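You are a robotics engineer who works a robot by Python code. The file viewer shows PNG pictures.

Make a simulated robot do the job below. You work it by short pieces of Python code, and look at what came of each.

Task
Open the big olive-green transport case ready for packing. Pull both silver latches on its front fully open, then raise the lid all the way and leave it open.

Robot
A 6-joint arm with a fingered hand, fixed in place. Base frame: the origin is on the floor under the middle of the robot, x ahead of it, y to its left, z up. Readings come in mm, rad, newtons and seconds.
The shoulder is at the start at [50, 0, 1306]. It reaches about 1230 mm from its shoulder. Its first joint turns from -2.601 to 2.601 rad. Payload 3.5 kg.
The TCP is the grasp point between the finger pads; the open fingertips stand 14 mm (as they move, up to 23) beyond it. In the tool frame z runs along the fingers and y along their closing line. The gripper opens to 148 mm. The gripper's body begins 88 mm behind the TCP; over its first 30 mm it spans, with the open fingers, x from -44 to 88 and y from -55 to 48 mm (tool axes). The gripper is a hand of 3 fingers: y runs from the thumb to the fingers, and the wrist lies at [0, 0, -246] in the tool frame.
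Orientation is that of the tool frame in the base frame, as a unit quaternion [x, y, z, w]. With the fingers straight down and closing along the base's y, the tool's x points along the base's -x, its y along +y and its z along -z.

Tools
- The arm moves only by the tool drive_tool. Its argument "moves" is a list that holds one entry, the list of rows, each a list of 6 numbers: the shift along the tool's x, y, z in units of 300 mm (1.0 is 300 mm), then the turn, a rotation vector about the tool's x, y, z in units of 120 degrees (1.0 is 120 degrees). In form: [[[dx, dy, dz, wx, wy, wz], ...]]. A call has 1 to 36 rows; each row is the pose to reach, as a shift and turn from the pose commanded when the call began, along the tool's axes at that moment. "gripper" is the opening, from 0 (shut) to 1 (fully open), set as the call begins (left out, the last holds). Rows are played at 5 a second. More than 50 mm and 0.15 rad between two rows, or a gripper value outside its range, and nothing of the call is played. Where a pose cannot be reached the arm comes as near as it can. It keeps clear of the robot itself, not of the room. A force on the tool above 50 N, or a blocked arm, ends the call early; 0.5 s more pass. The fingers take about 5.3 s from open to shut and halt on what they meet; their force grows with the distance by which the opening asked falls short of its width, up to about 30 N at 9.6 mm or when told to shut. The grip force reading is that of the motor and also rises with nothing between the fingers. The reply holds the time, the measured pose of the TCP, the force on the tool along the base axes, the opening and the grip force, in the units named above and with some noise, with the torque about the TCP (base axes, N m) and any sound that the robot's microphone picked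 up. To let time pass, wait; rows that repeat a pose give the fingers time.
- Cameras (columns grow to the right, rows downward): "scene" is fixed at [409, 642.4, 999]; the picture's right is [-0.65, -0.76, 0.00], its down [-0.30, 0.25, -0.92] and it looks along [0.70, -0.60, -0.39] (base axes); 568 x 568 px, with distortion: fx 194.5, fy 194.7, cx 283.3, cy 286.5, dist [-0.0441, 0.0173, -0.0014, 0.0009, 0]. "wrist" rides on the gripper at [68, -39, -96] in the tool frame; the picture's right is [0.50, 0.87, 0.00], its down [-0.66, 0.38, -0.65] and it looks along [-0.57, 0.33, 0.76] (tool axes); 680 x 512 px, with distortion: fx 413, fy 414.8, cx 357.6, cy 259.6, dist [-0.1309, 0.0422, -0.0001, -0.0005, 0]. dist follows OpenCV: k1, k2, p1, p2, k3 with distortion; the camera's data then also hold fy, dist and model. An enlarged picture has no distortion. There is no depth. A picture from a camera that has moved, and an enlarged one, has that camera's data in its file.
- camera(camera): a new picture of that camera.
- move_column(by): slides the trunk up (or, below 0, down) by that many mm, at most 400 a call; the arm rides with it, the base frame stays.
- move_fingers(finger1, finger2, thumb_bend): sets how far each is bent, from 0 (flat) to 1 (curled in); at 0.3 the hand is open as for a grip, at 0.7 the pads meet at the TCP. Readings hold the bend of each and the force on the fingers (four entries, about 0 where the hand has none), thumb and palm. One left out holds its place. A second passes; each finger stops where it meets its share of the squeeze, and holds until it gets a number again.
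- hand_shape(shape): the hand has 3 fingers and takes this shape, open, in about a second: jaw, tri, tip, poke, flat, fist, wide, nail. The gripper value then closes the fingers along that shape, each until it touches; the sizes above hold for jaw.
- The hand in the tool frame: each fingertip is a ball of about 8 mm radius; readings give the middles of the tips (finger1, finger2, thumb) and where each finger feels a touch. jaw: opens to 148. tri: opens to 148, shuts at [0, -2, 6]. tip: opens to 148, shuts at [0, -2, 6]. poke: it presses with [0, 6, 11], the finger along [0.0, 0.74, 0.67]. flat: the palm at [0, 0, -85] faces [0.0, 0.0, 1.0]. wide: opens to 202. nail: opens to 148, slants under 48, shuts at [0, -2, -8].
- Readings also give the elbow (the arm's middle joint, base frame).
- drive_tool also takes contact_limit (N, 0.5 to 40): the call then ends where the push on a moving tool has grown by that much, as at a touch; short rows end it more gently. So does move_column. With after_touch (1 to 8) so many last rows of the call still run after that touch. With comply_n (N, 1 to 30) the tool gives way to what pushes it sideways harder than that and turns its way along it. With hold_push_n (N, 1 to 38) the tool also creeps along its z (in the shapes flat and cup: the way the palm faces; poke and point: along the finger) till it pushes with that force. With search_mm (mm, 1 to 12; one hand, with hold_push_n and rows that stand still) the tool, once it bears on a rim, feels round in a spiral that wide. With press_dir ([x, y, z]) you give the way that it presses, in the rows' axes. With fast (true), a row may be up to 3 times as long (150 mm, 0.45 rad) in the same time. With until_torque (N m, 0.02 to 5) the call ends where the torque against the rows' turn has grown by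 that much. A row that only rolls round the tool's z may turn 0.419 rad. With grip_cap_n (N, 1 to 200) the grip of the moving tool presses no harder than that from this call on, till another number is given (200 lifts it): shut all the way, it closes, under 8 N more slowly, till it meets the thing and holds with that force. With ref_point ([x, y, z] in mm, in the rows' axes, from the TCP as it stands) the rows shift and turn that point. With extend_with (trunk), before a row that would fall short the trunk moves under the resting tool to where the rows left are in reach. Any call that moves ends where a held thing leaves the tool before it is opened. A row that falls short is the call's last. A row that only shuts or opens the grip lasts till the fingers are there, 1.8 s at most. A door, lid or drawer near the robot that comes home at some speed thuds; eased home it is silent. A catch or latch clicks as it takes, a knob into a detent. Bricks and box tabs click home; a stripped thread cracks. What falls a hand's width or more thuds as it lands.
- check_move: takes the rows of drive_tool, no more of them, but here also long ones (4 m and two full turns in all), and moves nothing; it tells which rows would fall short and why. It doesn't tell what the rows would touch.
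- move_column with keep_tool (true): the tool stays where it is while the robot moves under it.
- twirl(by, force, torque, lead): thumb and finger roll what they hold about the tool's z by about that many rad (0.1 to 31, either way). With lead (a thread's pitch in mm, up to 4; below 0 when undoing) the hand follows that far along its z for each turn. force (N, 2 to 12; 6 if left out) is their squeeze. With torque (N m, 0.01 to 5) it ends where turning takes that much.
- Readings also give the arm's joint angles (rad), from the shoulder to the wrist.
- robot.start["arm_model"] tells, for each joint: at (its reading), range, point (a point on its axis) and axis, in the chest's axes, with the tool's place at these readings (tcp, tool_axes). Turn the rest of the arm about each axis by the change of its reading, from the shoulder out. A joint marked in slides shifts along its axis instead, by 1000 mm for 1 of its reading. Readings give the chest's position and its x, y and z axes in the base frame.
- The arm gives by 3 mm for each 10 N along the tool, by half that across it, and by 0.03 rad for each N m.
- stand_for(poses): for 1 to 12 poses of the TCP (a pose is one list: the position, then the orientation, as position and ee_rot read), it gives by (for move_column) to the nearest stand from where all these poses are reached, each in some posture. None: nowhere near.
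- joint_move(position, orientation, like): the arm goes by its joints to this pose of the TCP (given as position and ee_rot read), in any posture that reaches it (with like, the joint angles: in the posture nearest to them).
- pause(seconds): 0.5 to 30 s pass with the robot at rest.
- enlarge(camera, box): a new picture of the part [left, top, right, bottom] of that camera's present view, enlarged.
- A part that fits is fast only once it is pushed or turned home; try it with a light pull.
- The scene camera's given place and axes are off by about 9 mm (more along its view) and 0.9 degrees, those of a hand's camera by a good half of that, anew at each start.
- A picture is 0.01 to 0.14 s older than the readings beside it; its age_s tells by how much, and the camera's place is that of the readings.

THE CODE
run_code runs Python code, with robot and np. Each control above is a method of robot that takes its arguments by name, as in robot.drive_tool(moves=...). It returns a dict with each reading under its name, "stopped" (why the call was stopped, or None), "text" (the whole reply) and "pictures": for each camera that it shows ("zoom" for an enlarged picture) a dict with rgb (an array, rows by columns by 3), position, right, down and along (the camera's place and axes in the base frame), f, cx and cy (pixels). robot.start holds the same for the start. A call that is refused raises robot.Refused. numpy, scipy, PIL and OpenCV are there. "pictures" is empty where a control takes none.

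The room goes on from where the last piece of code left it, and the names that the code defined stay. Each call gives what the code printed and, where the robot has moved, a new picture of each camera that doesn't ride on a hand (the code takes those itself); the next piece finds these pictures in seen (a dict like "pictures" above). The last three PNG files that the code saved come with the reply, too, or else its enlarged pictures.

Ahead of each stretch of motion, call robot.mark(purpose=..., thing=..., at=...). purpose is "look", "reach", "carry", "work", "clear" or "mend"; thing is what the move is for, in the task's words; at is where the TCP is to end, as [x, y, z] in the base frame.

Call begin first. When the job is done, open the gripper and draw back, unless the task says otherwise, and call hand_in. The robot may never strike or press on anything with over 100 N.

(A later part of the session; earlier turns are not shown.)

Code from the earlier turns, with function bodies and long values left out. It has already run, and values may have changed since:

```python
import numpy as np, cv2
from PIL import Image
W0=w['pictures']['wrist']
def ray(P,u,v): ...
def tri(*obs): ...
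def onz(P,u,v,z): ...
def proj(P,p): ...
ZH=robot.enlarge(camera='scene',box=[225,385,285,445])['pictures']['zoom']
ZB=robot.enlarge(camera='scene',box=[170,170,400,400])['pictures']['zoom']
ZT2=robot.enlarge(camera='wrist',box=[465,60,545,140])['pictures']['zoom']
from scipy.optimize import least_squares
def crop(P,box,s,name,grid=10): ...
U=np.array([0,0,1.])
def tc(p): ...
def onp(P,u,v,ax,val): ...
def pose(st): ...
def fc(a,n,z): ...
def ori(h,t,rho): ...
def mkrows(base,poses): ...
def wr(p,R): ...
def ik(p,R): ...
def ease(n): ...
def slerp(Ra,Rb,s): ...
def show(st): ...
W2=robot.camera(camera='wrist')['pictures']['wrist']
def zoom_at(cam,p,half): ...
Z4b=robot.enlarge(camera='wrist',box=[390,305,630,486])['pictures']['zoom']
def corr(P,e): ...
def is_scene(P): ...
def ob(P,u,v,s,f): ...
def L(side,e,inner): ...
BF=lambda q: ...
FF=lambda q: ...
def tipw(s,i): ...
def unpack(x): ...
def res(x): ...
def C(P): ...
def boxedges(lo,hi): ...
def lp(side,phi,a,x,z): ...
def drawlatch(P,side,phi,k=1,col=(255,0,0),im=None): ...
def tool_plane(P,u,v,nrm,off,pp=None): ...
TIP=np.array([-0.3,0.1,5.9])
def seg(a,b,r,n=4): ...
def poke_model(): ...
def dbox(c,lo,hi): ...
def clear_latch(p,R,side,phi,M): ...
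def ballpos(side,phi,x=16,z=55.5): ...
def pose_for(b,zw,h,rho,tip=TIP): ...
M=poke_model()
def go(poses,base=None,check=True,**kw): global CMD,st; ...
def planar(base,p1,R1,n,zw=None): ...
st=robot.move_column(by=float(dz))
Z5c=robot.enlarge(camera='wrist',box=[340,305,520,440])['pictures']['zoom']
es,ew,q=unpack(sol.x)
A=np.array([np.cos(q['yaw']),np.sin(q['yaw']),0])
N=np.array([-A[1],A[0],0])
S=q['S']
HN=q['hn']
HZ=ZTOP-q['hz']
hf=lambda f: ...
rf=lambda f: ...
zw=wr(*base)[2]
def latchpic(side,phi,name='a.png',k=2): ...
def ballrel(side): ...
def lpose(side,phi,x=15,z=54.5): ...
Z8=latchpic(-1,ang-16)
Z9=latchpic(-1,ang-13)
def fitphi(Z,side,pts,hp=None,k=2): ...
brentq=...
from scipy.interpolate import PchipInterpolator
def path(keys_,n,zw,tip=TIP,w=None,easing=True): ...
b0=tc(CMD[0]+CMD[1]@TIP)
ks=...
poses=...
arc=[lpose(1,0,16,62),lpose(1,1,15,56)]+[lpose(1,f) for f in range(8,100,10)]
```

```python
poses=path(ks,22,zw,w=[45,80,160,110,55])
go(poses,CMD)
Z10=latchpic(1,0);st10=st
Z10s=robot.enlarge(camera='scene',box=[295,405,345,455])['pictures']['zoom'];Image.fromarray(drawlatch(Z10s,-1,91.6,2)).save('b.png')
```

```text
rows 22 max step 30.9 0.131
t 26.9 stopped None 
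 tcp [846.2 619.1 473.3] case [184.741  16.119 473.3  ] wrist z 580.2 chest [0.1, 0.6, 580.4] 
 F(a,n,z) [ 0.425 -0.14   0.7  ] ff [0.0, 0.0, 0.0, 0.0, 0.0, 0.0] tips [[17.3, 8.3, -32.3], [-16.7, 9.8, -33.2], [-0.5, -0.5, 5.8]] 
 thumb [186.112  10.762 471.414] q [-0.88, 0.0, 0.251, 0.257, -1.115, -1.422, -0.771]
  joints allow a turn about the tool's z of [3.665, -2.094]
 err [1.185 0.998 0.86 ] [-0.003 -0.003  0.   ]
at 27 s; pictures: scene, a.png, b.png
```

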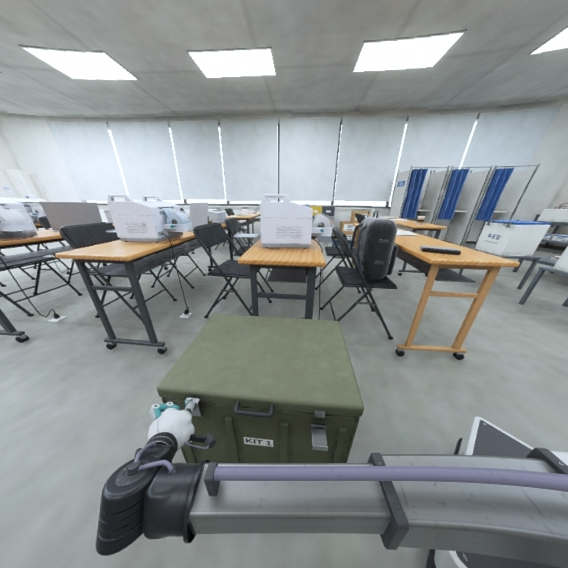

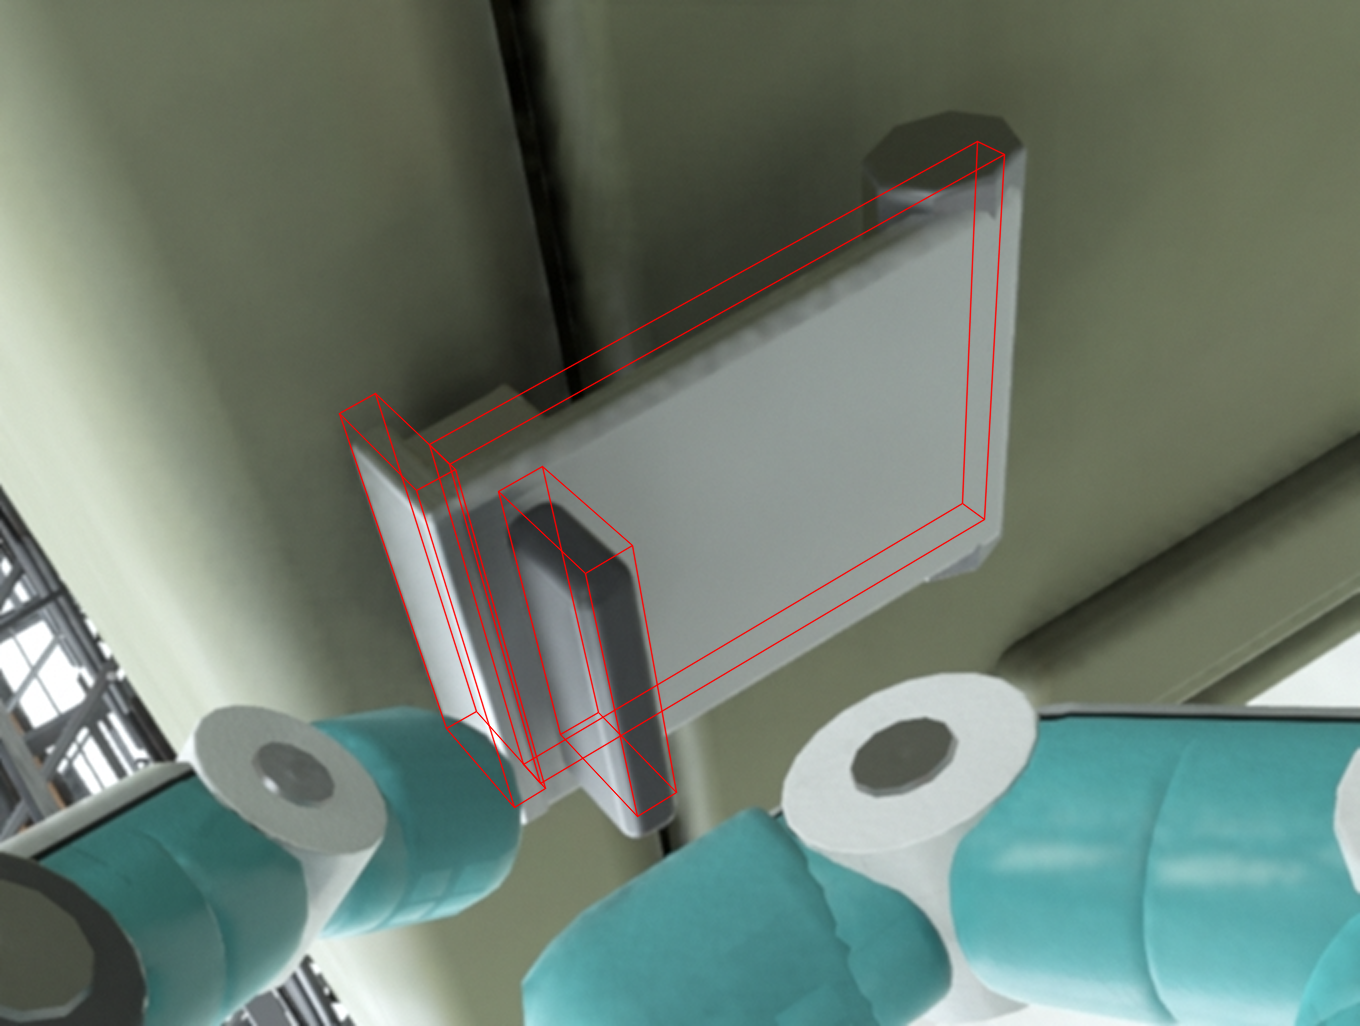

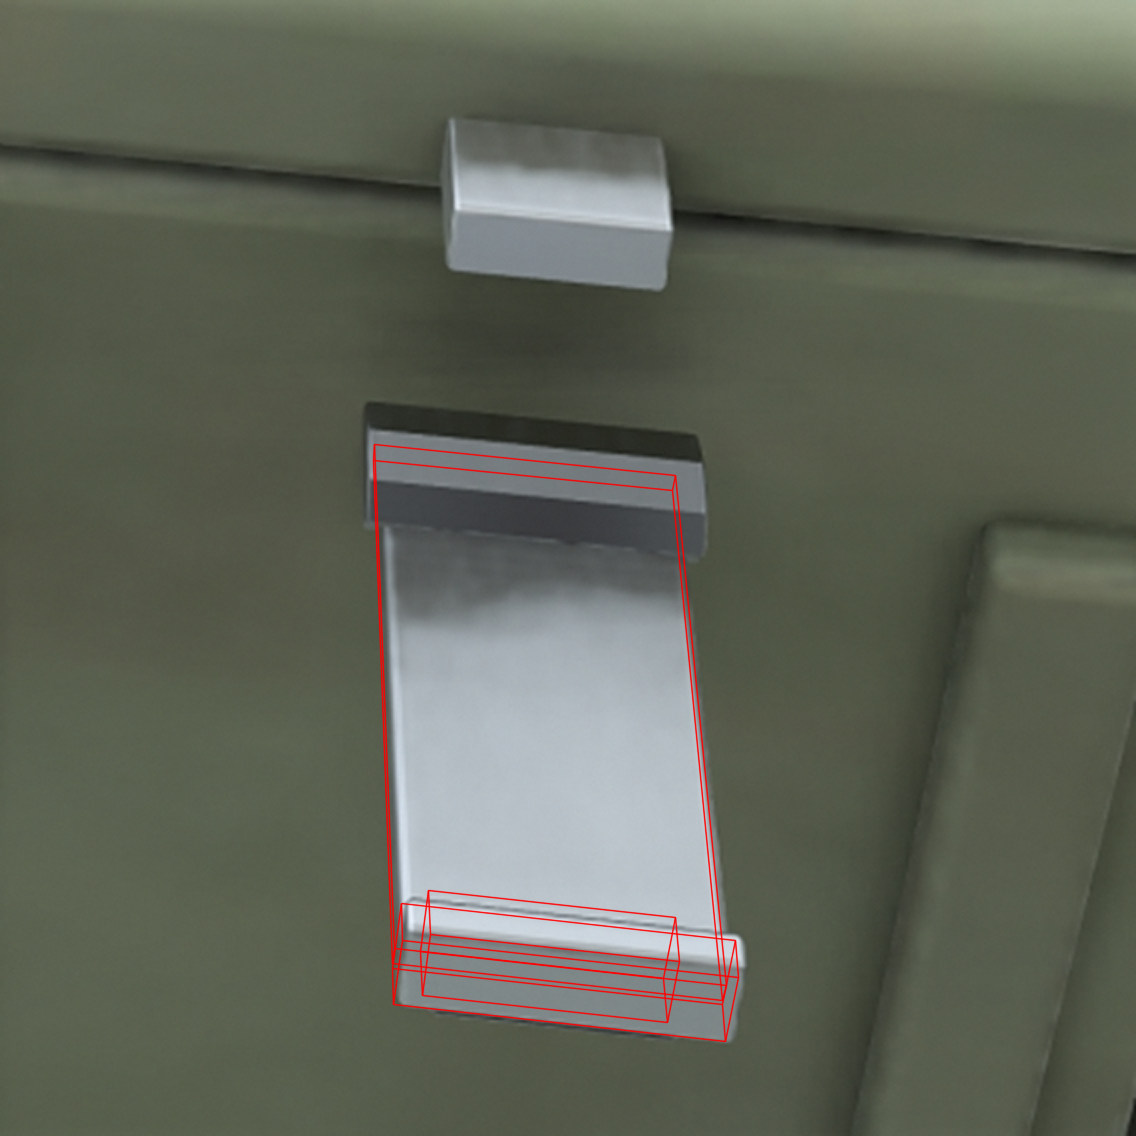

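```python
Q=C(Z10)
pts=[((-19.8,-7.8,57.4),(350,441)),((-19.8,6.6,57.4),(427,520)),((-21.7,0,0),(945,153))]
s=least_squares(lambda x:np.r_[np.concatenate([(proj(Q,lp(1,0,*l)+x[0]*A+x[1]*N+x[2]*U)*2-uv)/3 for l,uv in pts]),x/[3,1.2,1.2]],[0,0,0]);print(s.x,s.fun)
OFF=s.x[0]*A+s.x[1]*N+s.x[2]*U
base=pose(st);zw=wr(*base)[2]
def lpose(side,phi,x=15,z=None):
    if z is None: z=np.interp(phi,[0,20,60,90],[54.5,55,56,58])
    da=-4*np.clip((phi-40)/45,0,1)
    return pose_for(lp(side,phi,da,x,z)+OFF,zw,hf(phi),rf(phi))[:2]
assert np.abs(s.x).max()<6
robot.mark(purpose='work',thing='far silver latch',at=[float(v) for v in lpose(1,92)[0]])
poses=[lpose(1,0,16.5,65),lpose(1,0,15.5,60),lpose(1,1,15,55.5)]+[lpose(1,f) for f in (4,9,15,22,30,38,46,54,62,69,76,82,87)]
go(poses,base)
ang=ballrel(1);Z11=latchpic(1,90)
Z11s=robot.enlarge(camera='scene',box=[160,395,220,455])['pictures']['zoom'];Image.fromarray(drawlatch(Z11s,1,90,1)).save('b.png')
```

```text
[1.791 1.372 0.095] [ 0.085 -0.087  0.167 -0.271 -0.383  0.18   0.597  1.143  0.079]
rows 16 max step 7.8 0.101
t 30.6 stopped None 
 tcp [813.  650.6 395. ] case [183.408  61.865 395.   ] wrist z 580.3 chest [0.1, 0.7, 580.4] 
 F(a,n,z) [ 2.599  5.876 -0.8  ] ff [0.0, 0.0, 0.1, 0.0, 6.5, 0.0] tips [[17.3, 8.3, -32.3], [-16.7, 9.8, -33.2], [0.0, -2.6, 7.4]] 
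 thumb [182.58   57.137 388.797] q [-0.862, 0.0, 0.251, 0.255, -0.698, -1.393, 0.169]
  touch [None, None, [-4.9, -2.4, 11.8]]
  joints allow a turn about the tool's z of [0.0, 0.0]
 err [ 1.765  4.771 -0.46 ] [ 0.009 -0.     0.008]
ball r 65.4 ang 102.6 Fr 5.9 Ft -0.5
at 31 s; pictures: scene, a.png, b.png
```

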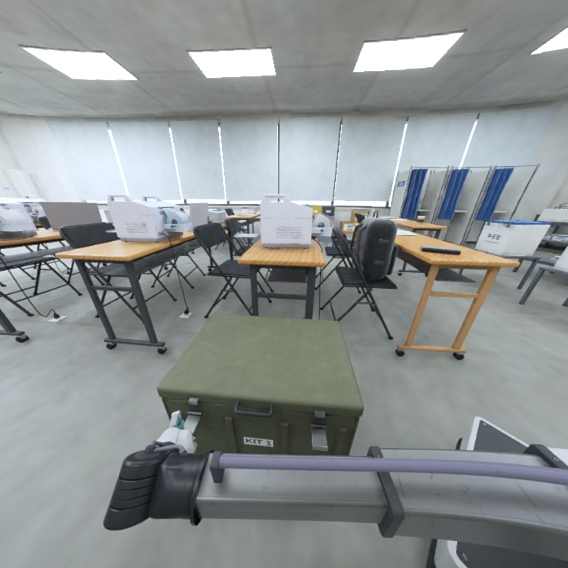

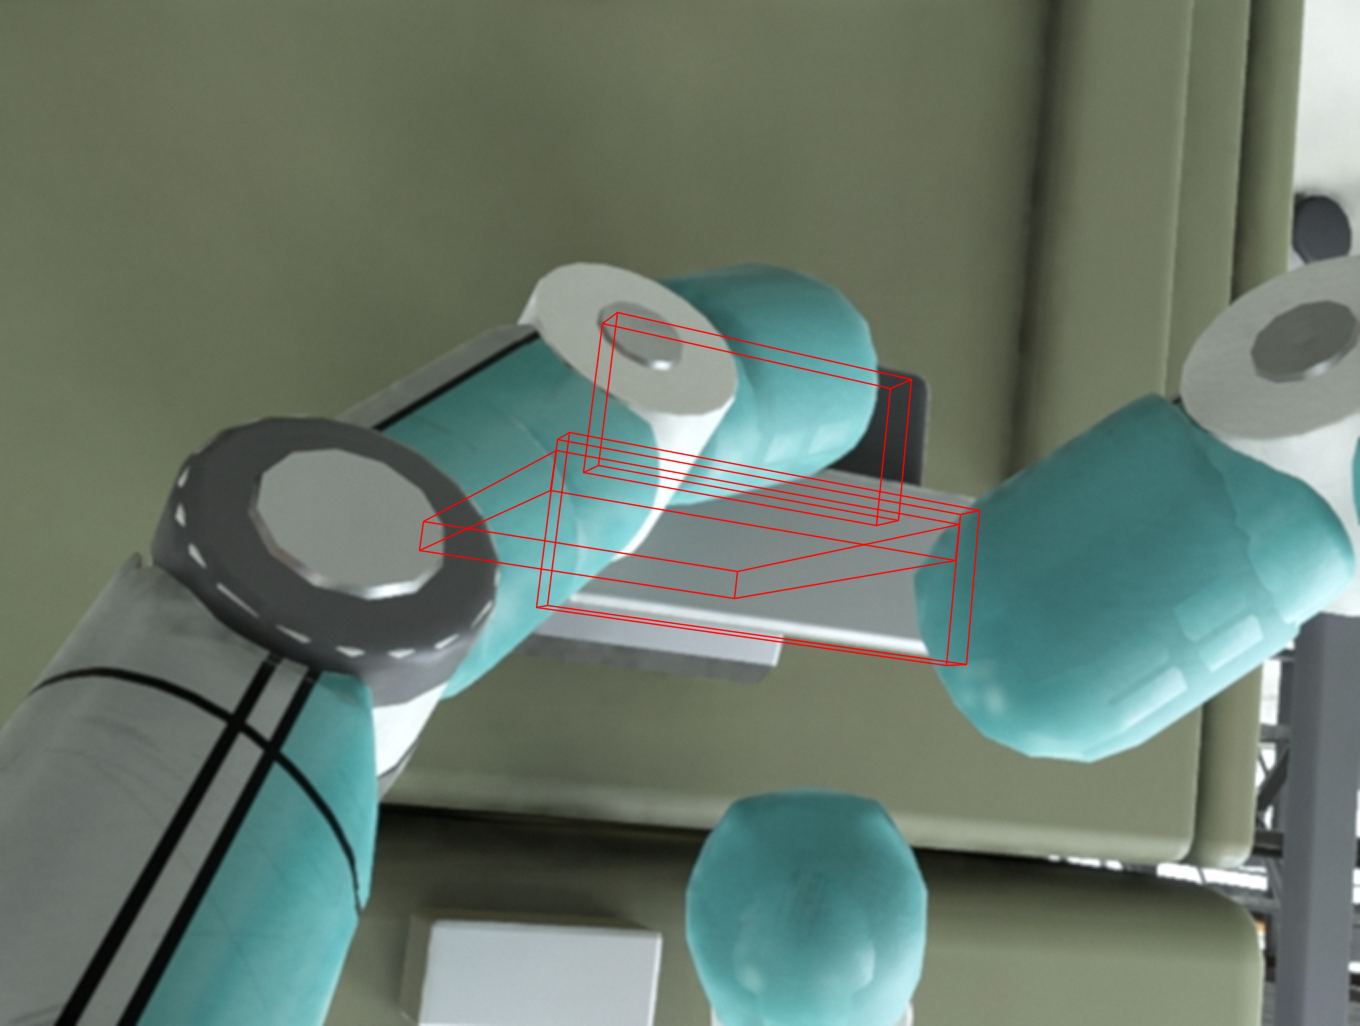

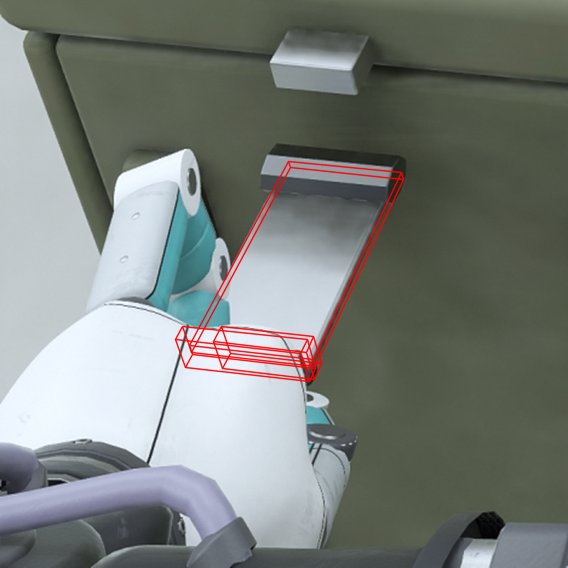

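```python
go([lpose(1,90,15,57.5),lpose(1,93,15,57.5)],CMD)
ang=ballrel(1);Z12=latchpic(1,91.6)
Z12s=robot.enlarge(camera='scene',box=[160,395,220,455])['pictures']['zoom'];Image.fromarray(drawlatch(Z12s,1,91.6,1)).save('b.png')
```

```text
rows 2 max step 3.2 0.039
t 31.5 stopped None 
 tcp [815.3 648.3 389.4] case [183.417  58.613 389.4  ] wrist z 580.8 chest [0.2, 0.7, 580.3] 
 F(a,n,z) [-0.366  4.454 -1.6  ] ff [0.0, 0.1, 0.0, 0.0, 5.8, 0.0] tips [[17.3, 8.3, -32.3], [-16.7, 9.8, -33.2], [0.0, -2.6, 7.4]] 
 thumb [182.51   54.257 382.941] q [-0.852, 0.0, 0.251, 0.257, -0.66, -1.395, 0.222]
  touch [None, None, [-5.4, -4.9, 11.6]]
  joints allow a turn about the tool's z of [2.793, -3.142]
 err [ 1.719  3.538 -0.177] [0.005 0.003 0.004]
ball r 64.2 ang 108.3 Fr 4.7 Ft 0.1
at 31 s; pictures: scene, a.png, b.png
```

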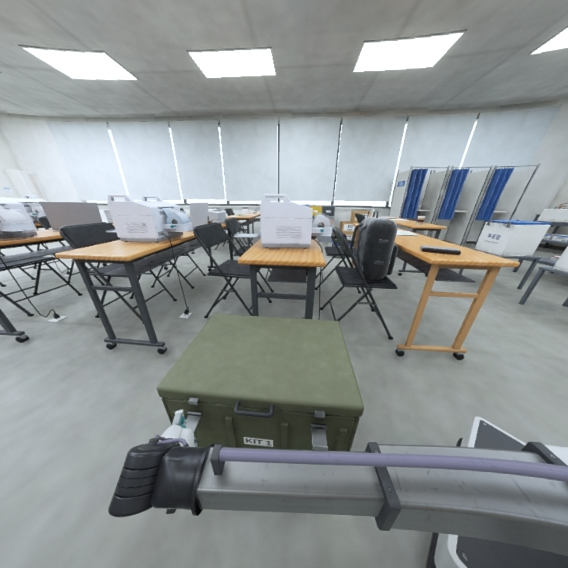

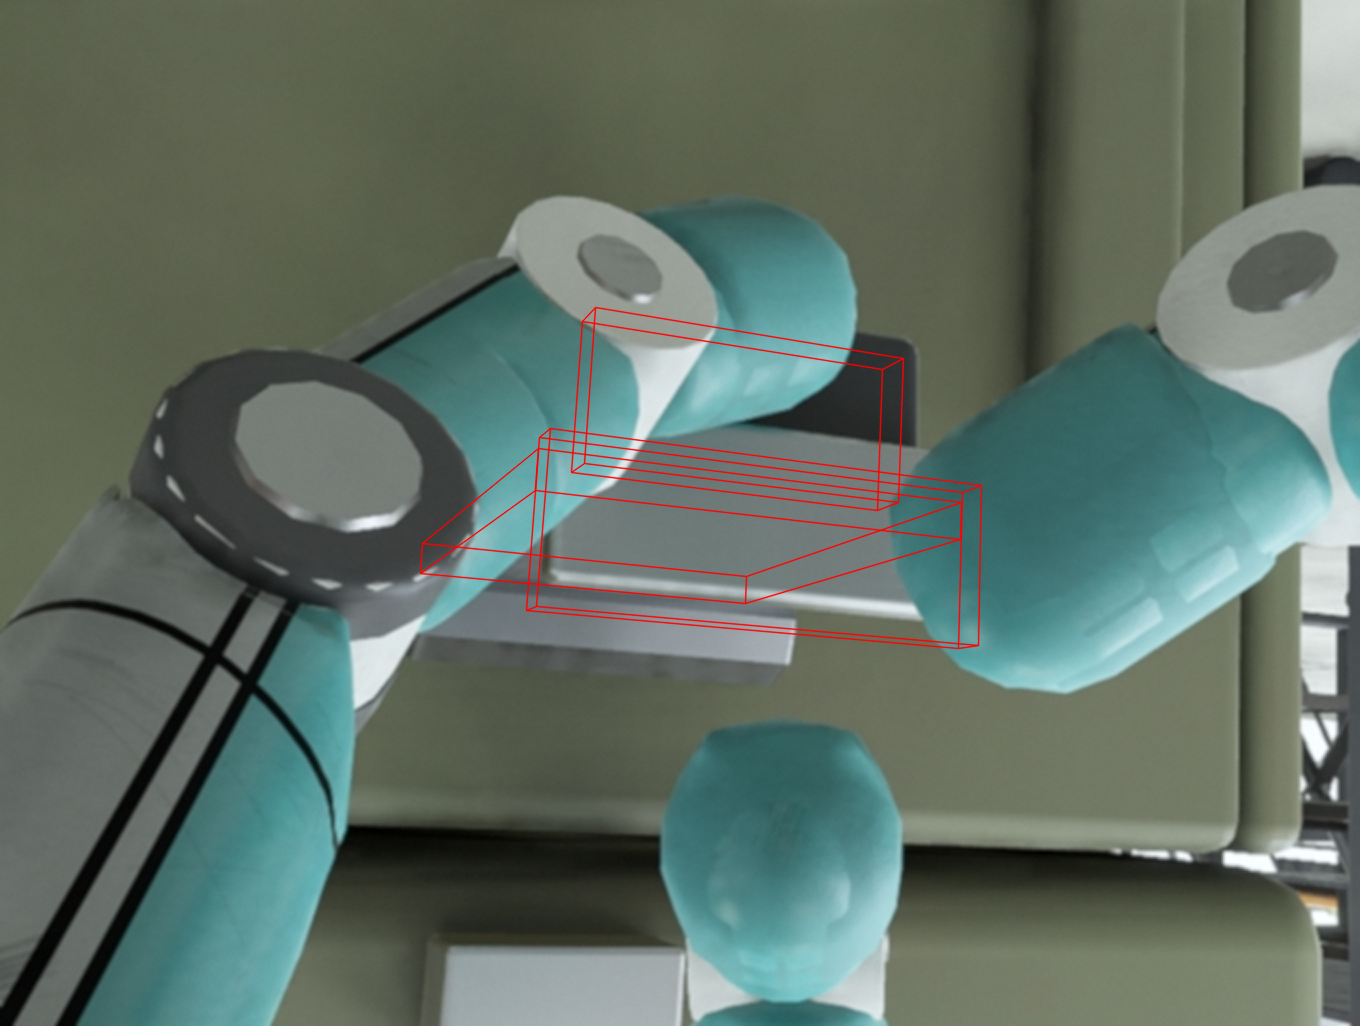

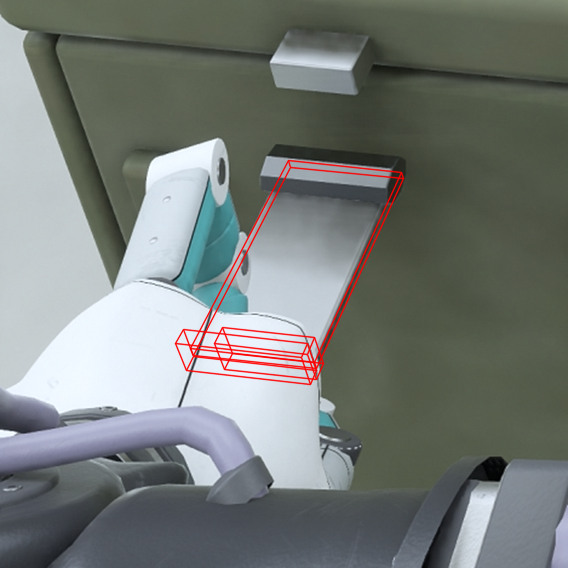

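```python
def edgephi(Z,uvs,k=2,off=0):
    o_=[]
    for u,v in uvs:
        o,d=ray(C(Z),u/k,v/k);o=o-off
        t=brentq(lambda t:np.hypot(*(tc(o+t*d)[1:]-[HN,HZ]))-57.9,40,165);c=tc(o+t*d);o_.append(round(np.degrees(np.arctan2(c[1]-HN,c[2]-HZ))+7.7,1))
    return o_
print(edgephi(Z11,[(600,606),(920,656)],off=OFF),edgephi(Z12,[(560,586),(915,620)],off=OFF))
go([lpose(1,97,15,56.5),lpose(1,101,15,56)],CMD)
ang=ballrel(1);Z13=latchpic(1,100)
Z13s=robot.enlarge(camera='scene',box=[160,395,220,455])['pictures']['zoom'];Image.fromarray(drawlatch(Z13s,1,100,1)).save('b.png')
```

```text
[np.float64(90.2), np.float64(89.8)] [np.float64(93.0), np.float64(93.0)]
rows 2 max step 4.4 0.052
t 32.4 stopped None 
 tcp [816.  646.1 383.5] case [182.362  56.559 383.5  ] wrist z 581.8 chest [-0.1, 0.6, 580.4] 
 F(a,n,z) [-0.443  6.504  0.8  ] ff [0.0, 0.1, 0.0, 0.0, 6.5, 0.0] tips [[17.3, 8.3, -32.3], [-16.7, 9.8, -33.2], [0.3, 2.6, 4.5]] 
 thumb [185.841  54.091 380.516] q [-0.838, 0.0, 0.253, 0.257, -0.611, -1.393, 0.293]
  touch [None, None, [-5.6, 2.9, 8.2]]
  joints allow a turn about the tool's z of [2.618, -3.316]
 err [0.587 6.215 1.156] [0.005 0.001 0.006]
ball r 64.8 ang 110.4 Fr 5.8 Ft -3.0
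at 32 s; pictures: scene, a.png, b.png
```

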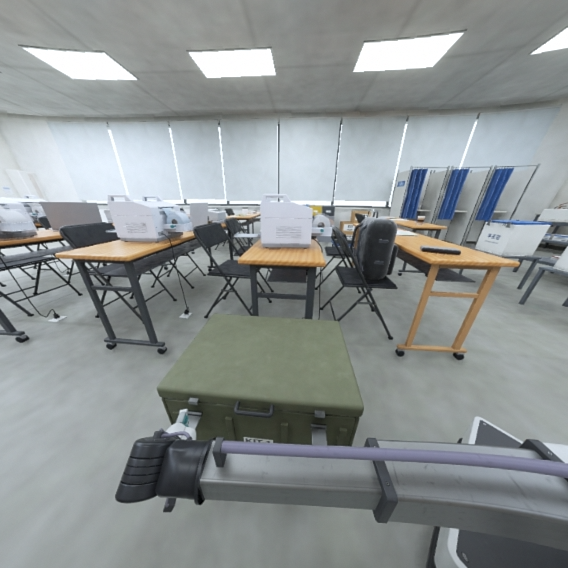

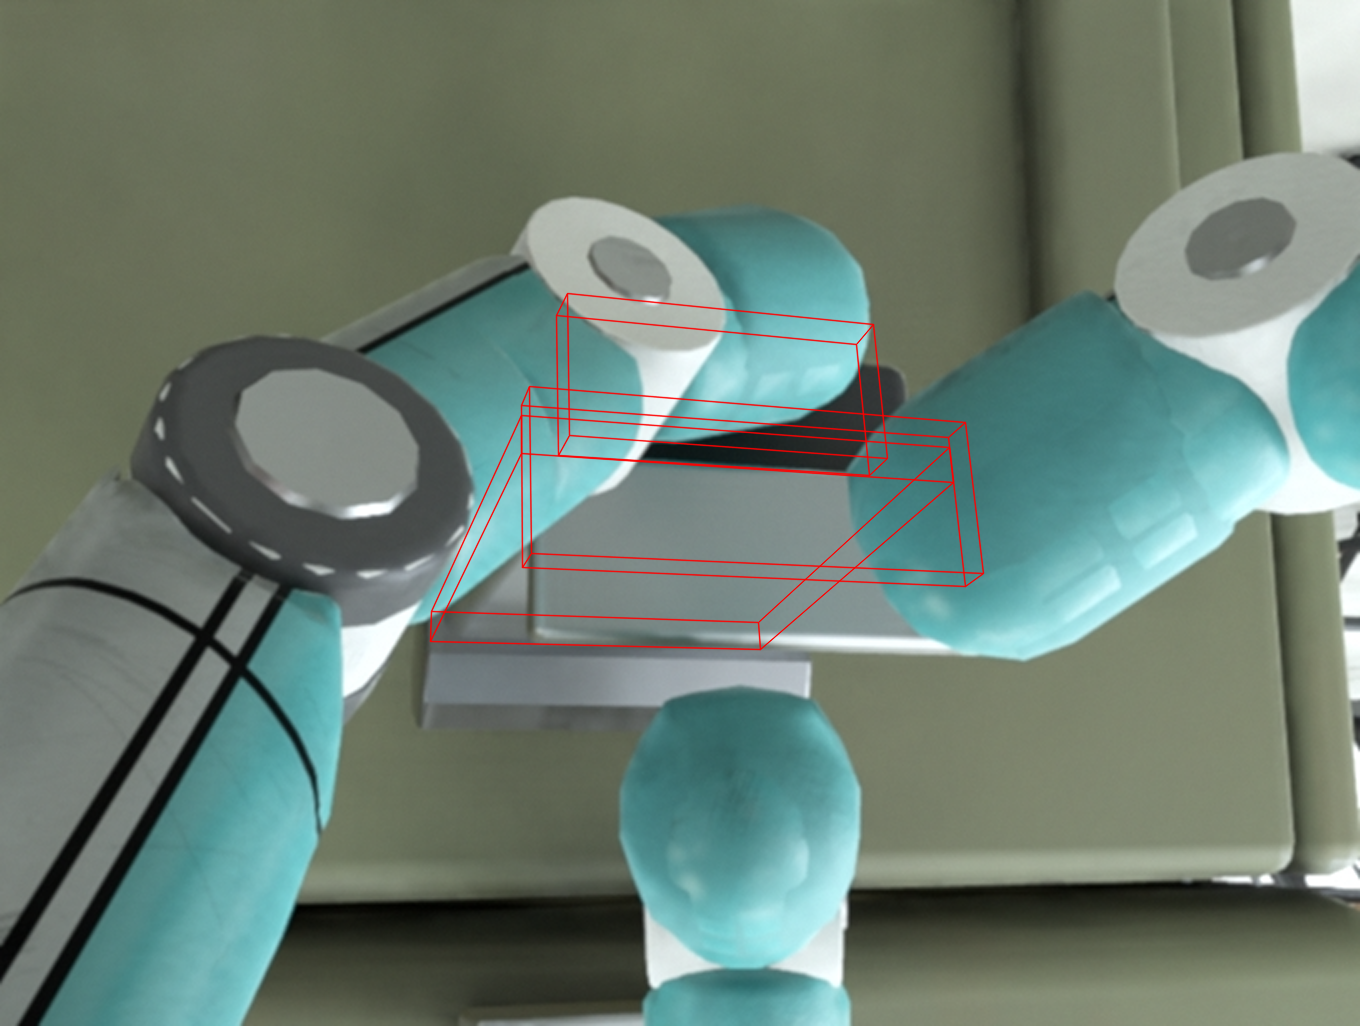

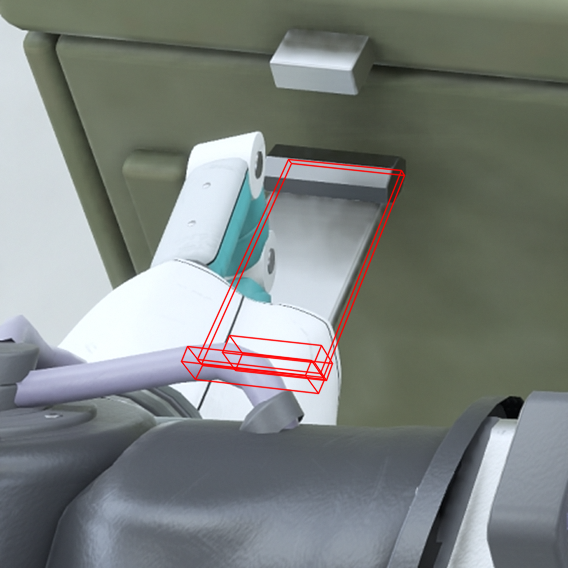

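```python
print(edgephi(Z13,[(540,641),(960,657)],off=OFF))
print(edgephi(Z9,[(530,749),(980,760)]))
a=Z12s['rgb'][130:330,240:440];b=Z13s['rgb'][130:330,240:440];c=Z11s['rgb'][130:330,240:440]
Image.fromarray(np.hstack([c,a,b])).resize((1800,600),Image.BICUBIC).save('a.png')
# seam height, lid top, table edge, arm thickness
print('seam',onp(C(Z10),560/2,250/2,1,-21),onp(C(Z5c),660/2,420/2,1,-21),onp(C(ZH),290,213,1,-19.3))
print('table corner',tc(tri((C(W0),214,345),(C(W2),355,140),(C(ZB),171,227))[0]))
print('table near corner',onp(C(ZB),381,234,2,740))
print('shoulder',tc([50,0,0]))
print('wrist',tc(wr(*pose(st))))
ZA=robot.enlarge(camera='scene',box=[100,330,338,568])['pictures']['zoom'];Image.fromarray(ZA['rgb']).save('b.png')
print(proj(C(ZA),wr(*pose(st))),ZA['f'],(wr(*pose(st))-ZA['position'])@ZA['along'])
```

```text
[np.float64(92.8), np.float64(92.5)]
[np.float64(91.6), np.float64(91.6)]
seam [165.7 -21.  433.7] [ 65.  -21.  435.8] [  0.5 -19.3 440.2]
table corner [ 204.872 -590.382  707.4  ]
table near corner [-220.3 -485.8  740. ]
shoulder [-816.383  138.467    0.   ]
wrist [130.897 192.764 581.781]
[116.285 331.38 ] 450.7 316.8821211535866
at 32 s; pictures: a.png, b.png
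```

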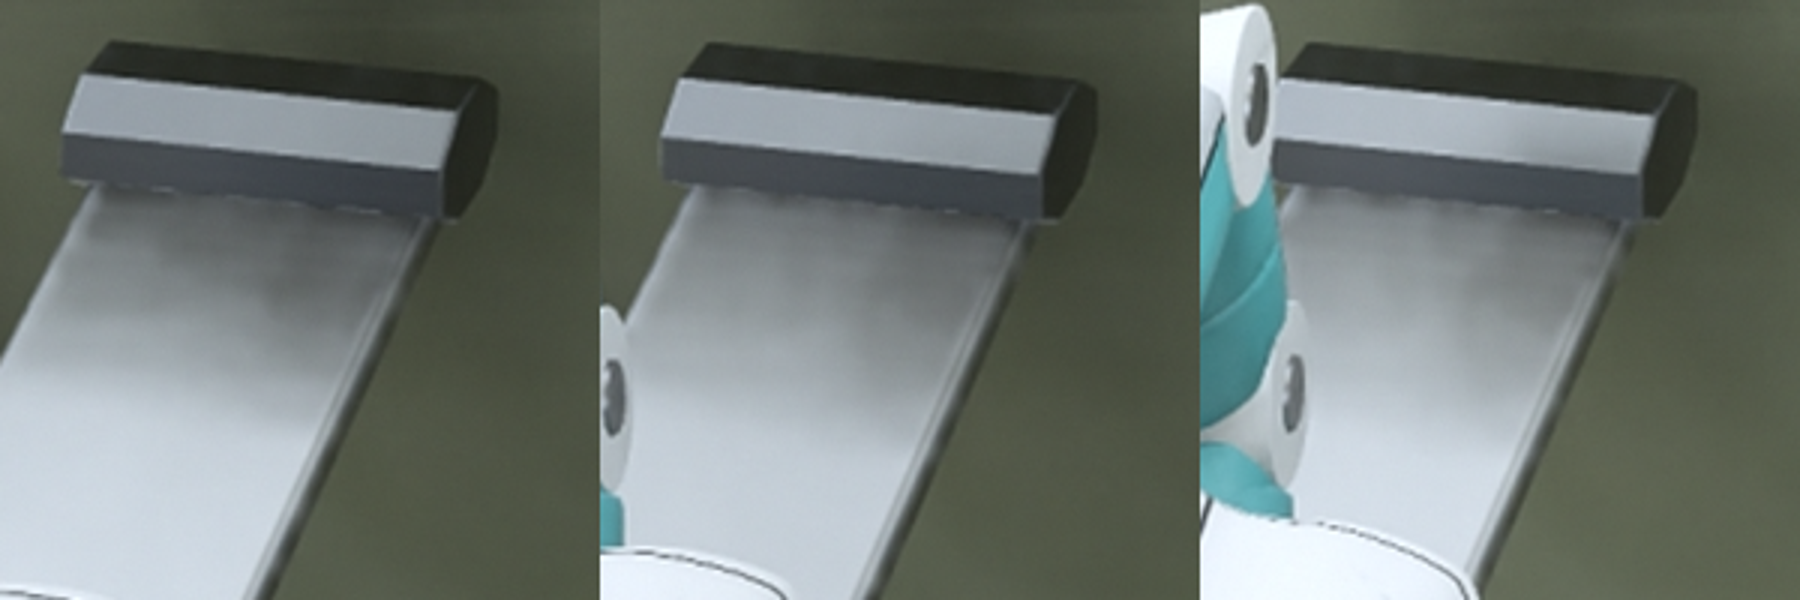

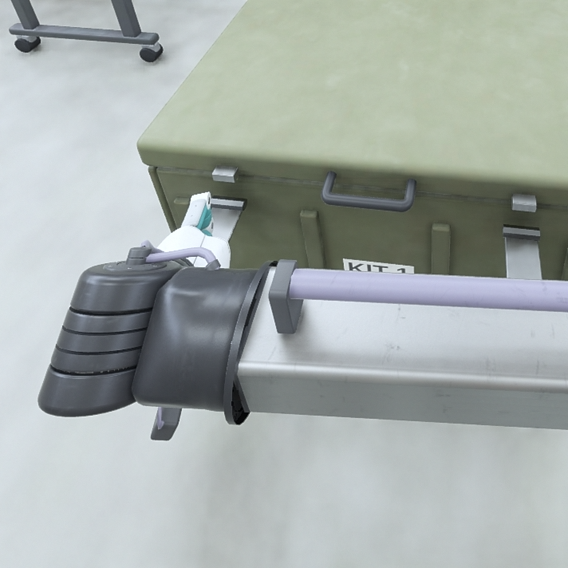

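```python
b0=tc(CMD[0]+CMD[1]@TIP)
ks=[[*b0,hf(101),rf(101)],[b0[0]-2,70,b0[2]+2,20,119],[b0[0]-15,92,b0[2]+5,19,112]]
poses=path(ks,5,zw)
robot.mark(purpose='clear',thing='far silver latch',at=[float(v) for v in poses[-1][0]])
print([min(clear_latch(poses[-1][0]+U*dz,poses[-1][1],1,92,M).values()) for dz in range(0,120,10)])
go(poses,CMD)
BAR=np.array([0,q['hn1']+0.7,q['hzz']]);GP=np.array([0,-4.7,-3.])
Rg=ori(0,15,0);pg=fc(*BAR)-Rg@GP;zwg=wr(pg,Rg)[2]
robot.mark(purpose='reach',thing='lid handle',at=[float(v) for v in pg])
st=robot.move_column(by=float(zwg-wr(*pose(st))[2]));show(st)
st=robot.hand_shape(shape='jaw');show(st)
base=pose(st);zw=wr(*base)[2]
b0=tc(base[0]+base[1]@GP)
ks=[[*b0,19,112],[70,75,503,7,45],[8,42,496,1,6],[0,29,486,0,0]]
poses=path(ks,22,zw,tip=GP,w=[110,75,25])
go(poses,base,gripper=22/148)
st14=st
W14=robot.camera(camera='wrist')['pictures']['wrist']
def drawbar(P,k=1,pts=None):
    im=cv2.resize(P['rgb'],None,fx=k,fy=k,interpolation=cv2.INTER_CUBIC).copy();Q=C(P)
    pts=pts or [fc(-50,-19.3,BAR[2]),fc(-50,*BAR[1:]),fc(50,*BAR[1:]),fc(50,-19.3,BAR[2])]
    cv2.polylines(im,[np.array([proj(Q,p)*k for p in pts]).astype(np.int32)],False,(255,0,0),1,cv2.LINE_AA);return im
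Image.fromarray(drawbar(W14,2)).save('a.png')
Z14s=robot.enlarge(camera='scene',box=[160,310,350,500])['pictures']['zoom'];Image.fromarray(drawbar(Z14s,2)).save('b.png')
```

```text
[29, 35, 38, 38, 41, 46, 51, 58, 66, 74, 82, 91]
rows 5 max step 12.4 0.051
t 34.0 stopped None 
 tcp [776.4 663.9 387.9] case [166.83   97.102 387.9  ] wrist z 580.9 chest [0.1, 0.6, 580.4] 
 F(a,n,z) [-0.21  -0.778  0.   ] ff [0.0, 0.0, 0.0, 0.0, 0.0, 0.0] tips [[17.3, 8.3, -32.3], [-16.7, 9.8, -33.2], [0.2, 0.2, 6.0]] 
 thumb [168.271  93.754 383.126] q [-0.892, 0.0, 0.248, 0.251, -0.656, -1.431, 0.213]
  joints allow a turn about the tool's z of [2.793, -3.142]
 err [0.085 1.403 0.685] [ 0.005 -0.002 -0.004]
t 35.8 stopped None 
 tcp [776.8 664.6 498.6] case [167.608  97.317 498.6  ] wrist z 691.9 chest [0.3, 0.1, 691.0] 
 F(a,n,z) [0.774 1.204 0.2  ] ff [0.1, 0.0, 0.0, 0.0, 0.0, 0.0] tips [[17.3, 8.3, -32.3], [-16.7, 9.8, -33.2], [0.2, 0.2, 6.0]] 
 thumb [169.045  93.977 493.819] q [-0.89, 0.0, 0.248, 0.251, -0.656, -1.431, 0.213]
t 36.7 stopped None 
 tcp [776.8 664.6 498.6] case [167.608  97.317 498.6  ] wrist z 691.9 chest [0.3, 0.1, 691.0] 
 F(a,n,z) [-0.213  0.353  0.4  ] ff [0.0, 0.0, 0.0, 0.0, 0.0, 0.0] tips [[66.8, 39.4, 6.8], [-66.5, 39.2, 7.7], [0.2, -80.0, 7.4]] 
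 thumb [ 91.425  91.633 473.728] q [-0.89, 0.0, 0.248, 0.251, -0.656, -1.431, 0.213]
rows 22 max step 13.3 0.114
t 41.6 stopped None 
 tcp [704.9 498.  481. ] case [ -0.844  29.869 481.   ] wrist z 691.5 chest [0.4, 0.2, 690.5] 
 F(a,n,z) [ 0.211  0.354 -0.1  ] ff [0.0, 0.0, 0.1, 0.1, 0.0, 0.0] tips [[16.5, 9.2, 6.7], [-16.9, 9.2, 7.3], [-0.3, -19.0, 6.7]] 
 thumb [ -0.421  10.146 485.1  ] q [-0.805, 0.0, 0.187, 0.19, -0.545, -1.58, -1.557]
  joints allow a turn about the tool's z of [4.538, -1.396]
 err [-0.844 -1.615 -0.008] [-0.002 -0.002  0.006]
at 42 s; pictures: scene, a.png, b.png
```

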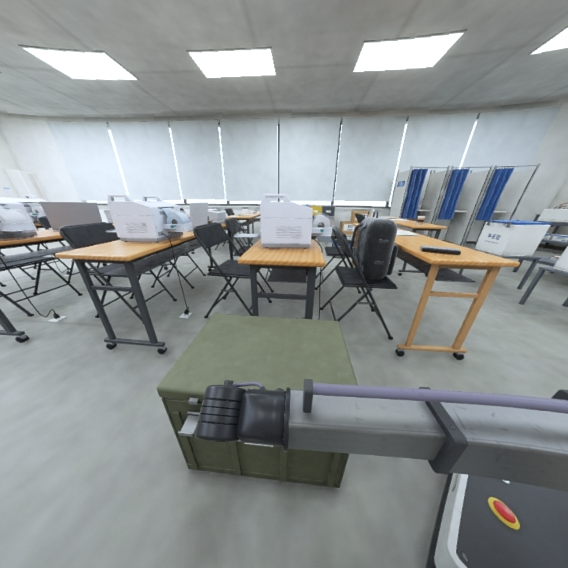

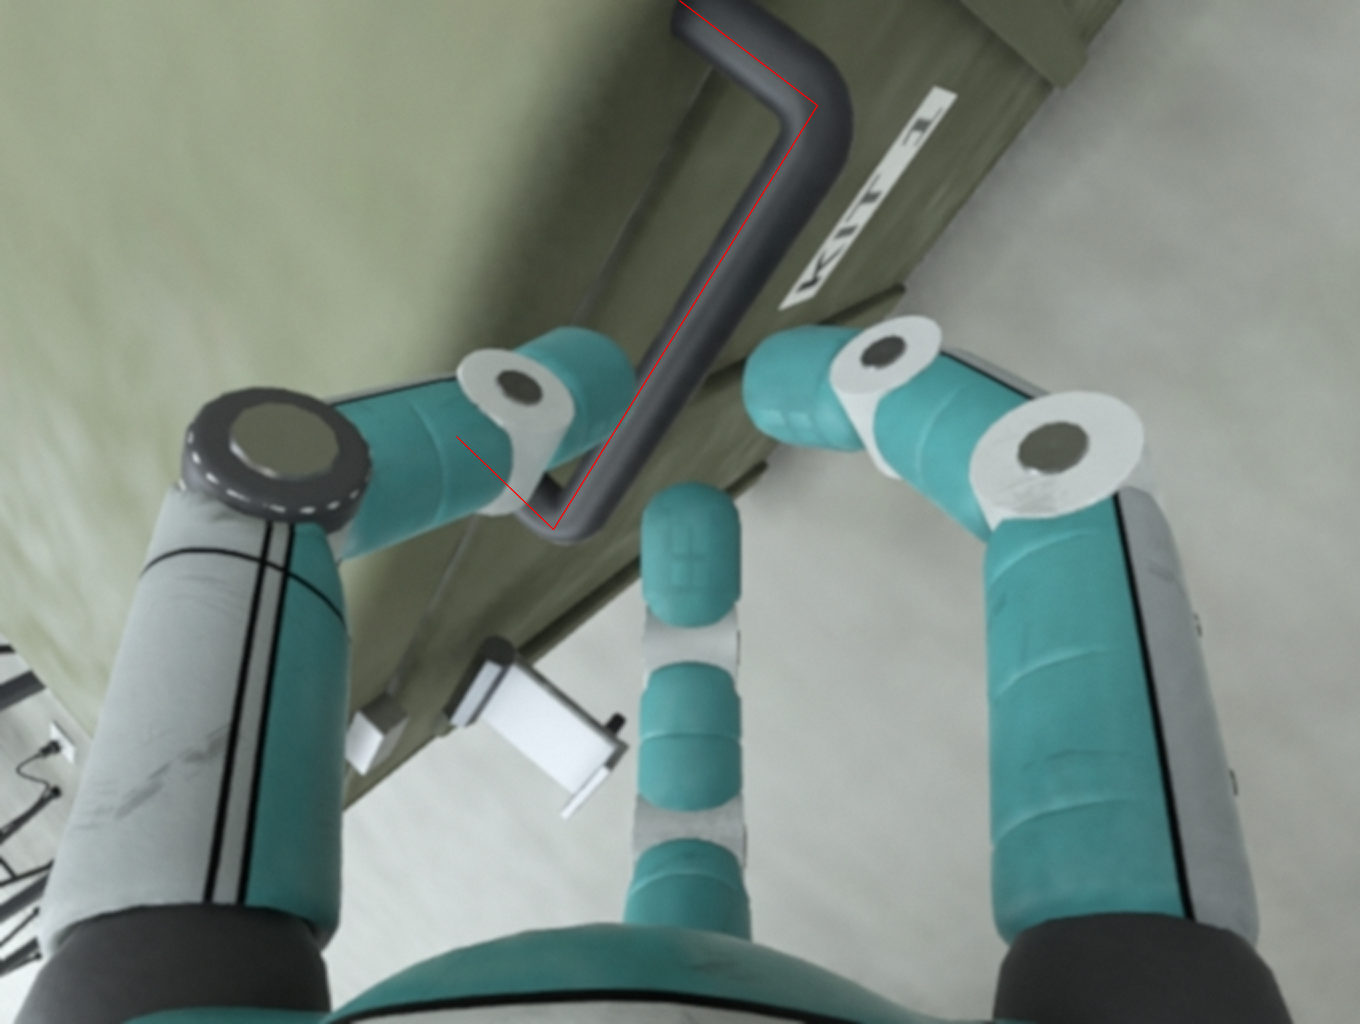

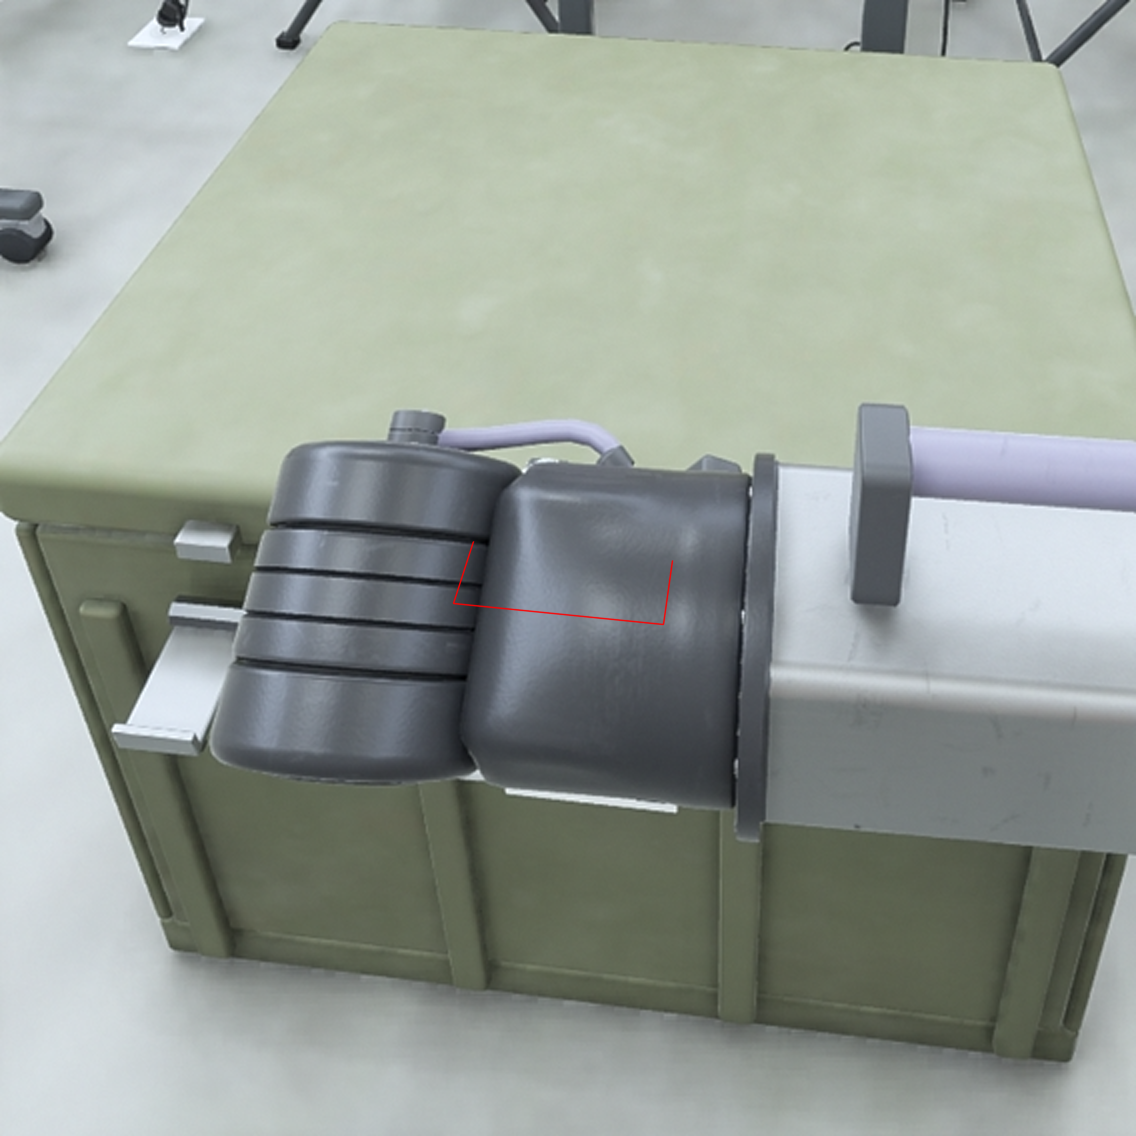

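```python
sil=[(W14,800/2,215/2,1),(W14,700/2,381/2,1),(W14,620/2,508/2,1),(W14,765/2,165/2,-1),(W14,660/2,345/2,-1),
     (ZH,270,249,-1),(ZH,270,295,1),(ZT2,349,250,-1),(ZT2,392,250,1),(Z4b,648/2,400/2,-1),(Z4b,740/2,440/2,1),(Z5c,532/2,550/2,-1),(Z5c,668/2,550/2,1)]
Z14=robot.enlarge(camera='wrist',box=[250,20,490,200])['pictures']['zoom'];Image.fromarray(drawbar(Z14,2)).save('a.png')
def sd_(P,u,v,c):
    o,d=ray(C(P),u,v);o=tc(o)[1:];d=np.array([d@N,d[2]]);d/=np.linalg.norm(d);w=np.array(c)-o;return abs(w[0]*d[1]-w[1]*d[0])
s=least_squares(lambda x:[sd_(P,u,v,x[:2])-x[2] for P,u,v,_ in sil],[12,458,5.5]);print(s.x,s.fun)
```

```text
[ 12.818 458.62    5.618] [ 0.161  1.745  2.531 -2.429 -3.375  1.613 -1.443  2.297 -1.916  1.429 -1.299  1.218 -0.532]
at 42 s; pictures: a.png
```

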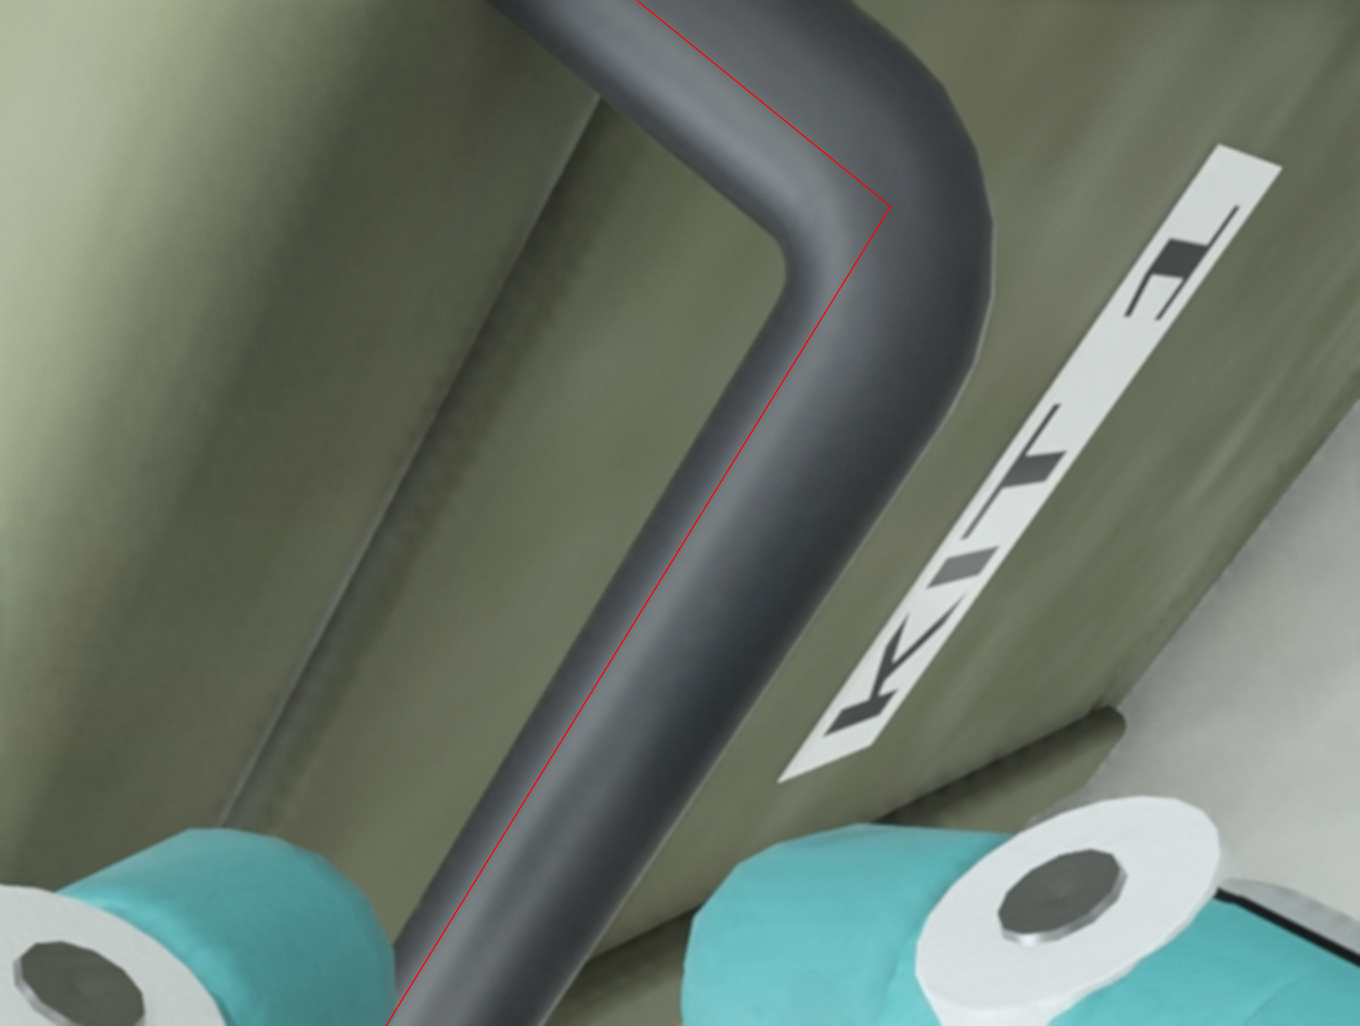

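```python
BAR=np.array([0,14,458.4]);base=pose(st);zw=wr(*base)[2]
print('bar in tool',base[1].T@(fc(*BAR)-base[0]))
def bp(y,z,b=None): return pose_for(fc(*(BAR if b is None else b)),zw,0,0,np.array([0,y,z]))[:2]
poses=[bp(-7,26),bp(-7,21),bp(-7,14),bp(-7.3,7),bp(-7.5,1),bp(-7.5,-2.5),bp(-7.5,-4)]
print([np.degrees(np.arccos(-R[2,2])).round() for p,R in poses])
go(poses,base,gripper=34/148)
assert max(st['finger forces'])<5
go([bp(-6.5,-4),bp(-5.5,-4),bp(-4.7,-4),bp(-4.7,-4),bp(-4.7,-4),bp(-4.7,-4)],CMD,gripper=0)
print(st['text'])
W15=robot.camera(camera='wrist')['pictures']['wrist'];Image.fromarray(drawbar(W15,2)).save('a.png')
```

```text
bar in tool [-0.755 -1.887 27.553]
[np.float64(30.0), np.float64(28.0), np.float64(25.0), np.float64(21.0), np.float64(18.0), np.float64(15.0), np.float64(14.0)]
rows 7 max step 6.7 0.063
t 43.5 stopped None 
 tcp [711.5 492.9 453. ] case [  0.241  21.599 453.   ] wrist z 691.8 chest [0.1, 0.1, 691.3] 
 F(a,n,z) [0.059 4.172 3.9  ] ff [0.0, 0.0, 0.0, 0.0, 5.8, 0.0] tips [[20.8, 12.5, 5.9], [-20.6, 11.8, 5.4], [0.2, -23.5, 5.6]] 
 thumb [  0.066  -2.559 453.198] q [-0.712, 0.0, 0.187, 0.192, -0.243, -1.557, -1.641]
  touch [None, None, [0.5, -45.2, -16.0]]
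  joints allow a turn about the tool's z of [4.538, -1.222]
 err [0.241 1.28  0.286] [-0.001  0.002  0.001]
Traceback (most recent call last):
  File "code35", line 7, in <module>
    assert max(st['finger forces'])<5
           ^^^^^^^^^^^^^^^^^^^^^^^^^^
AssertionError
at 44 s; pictures: scene
```

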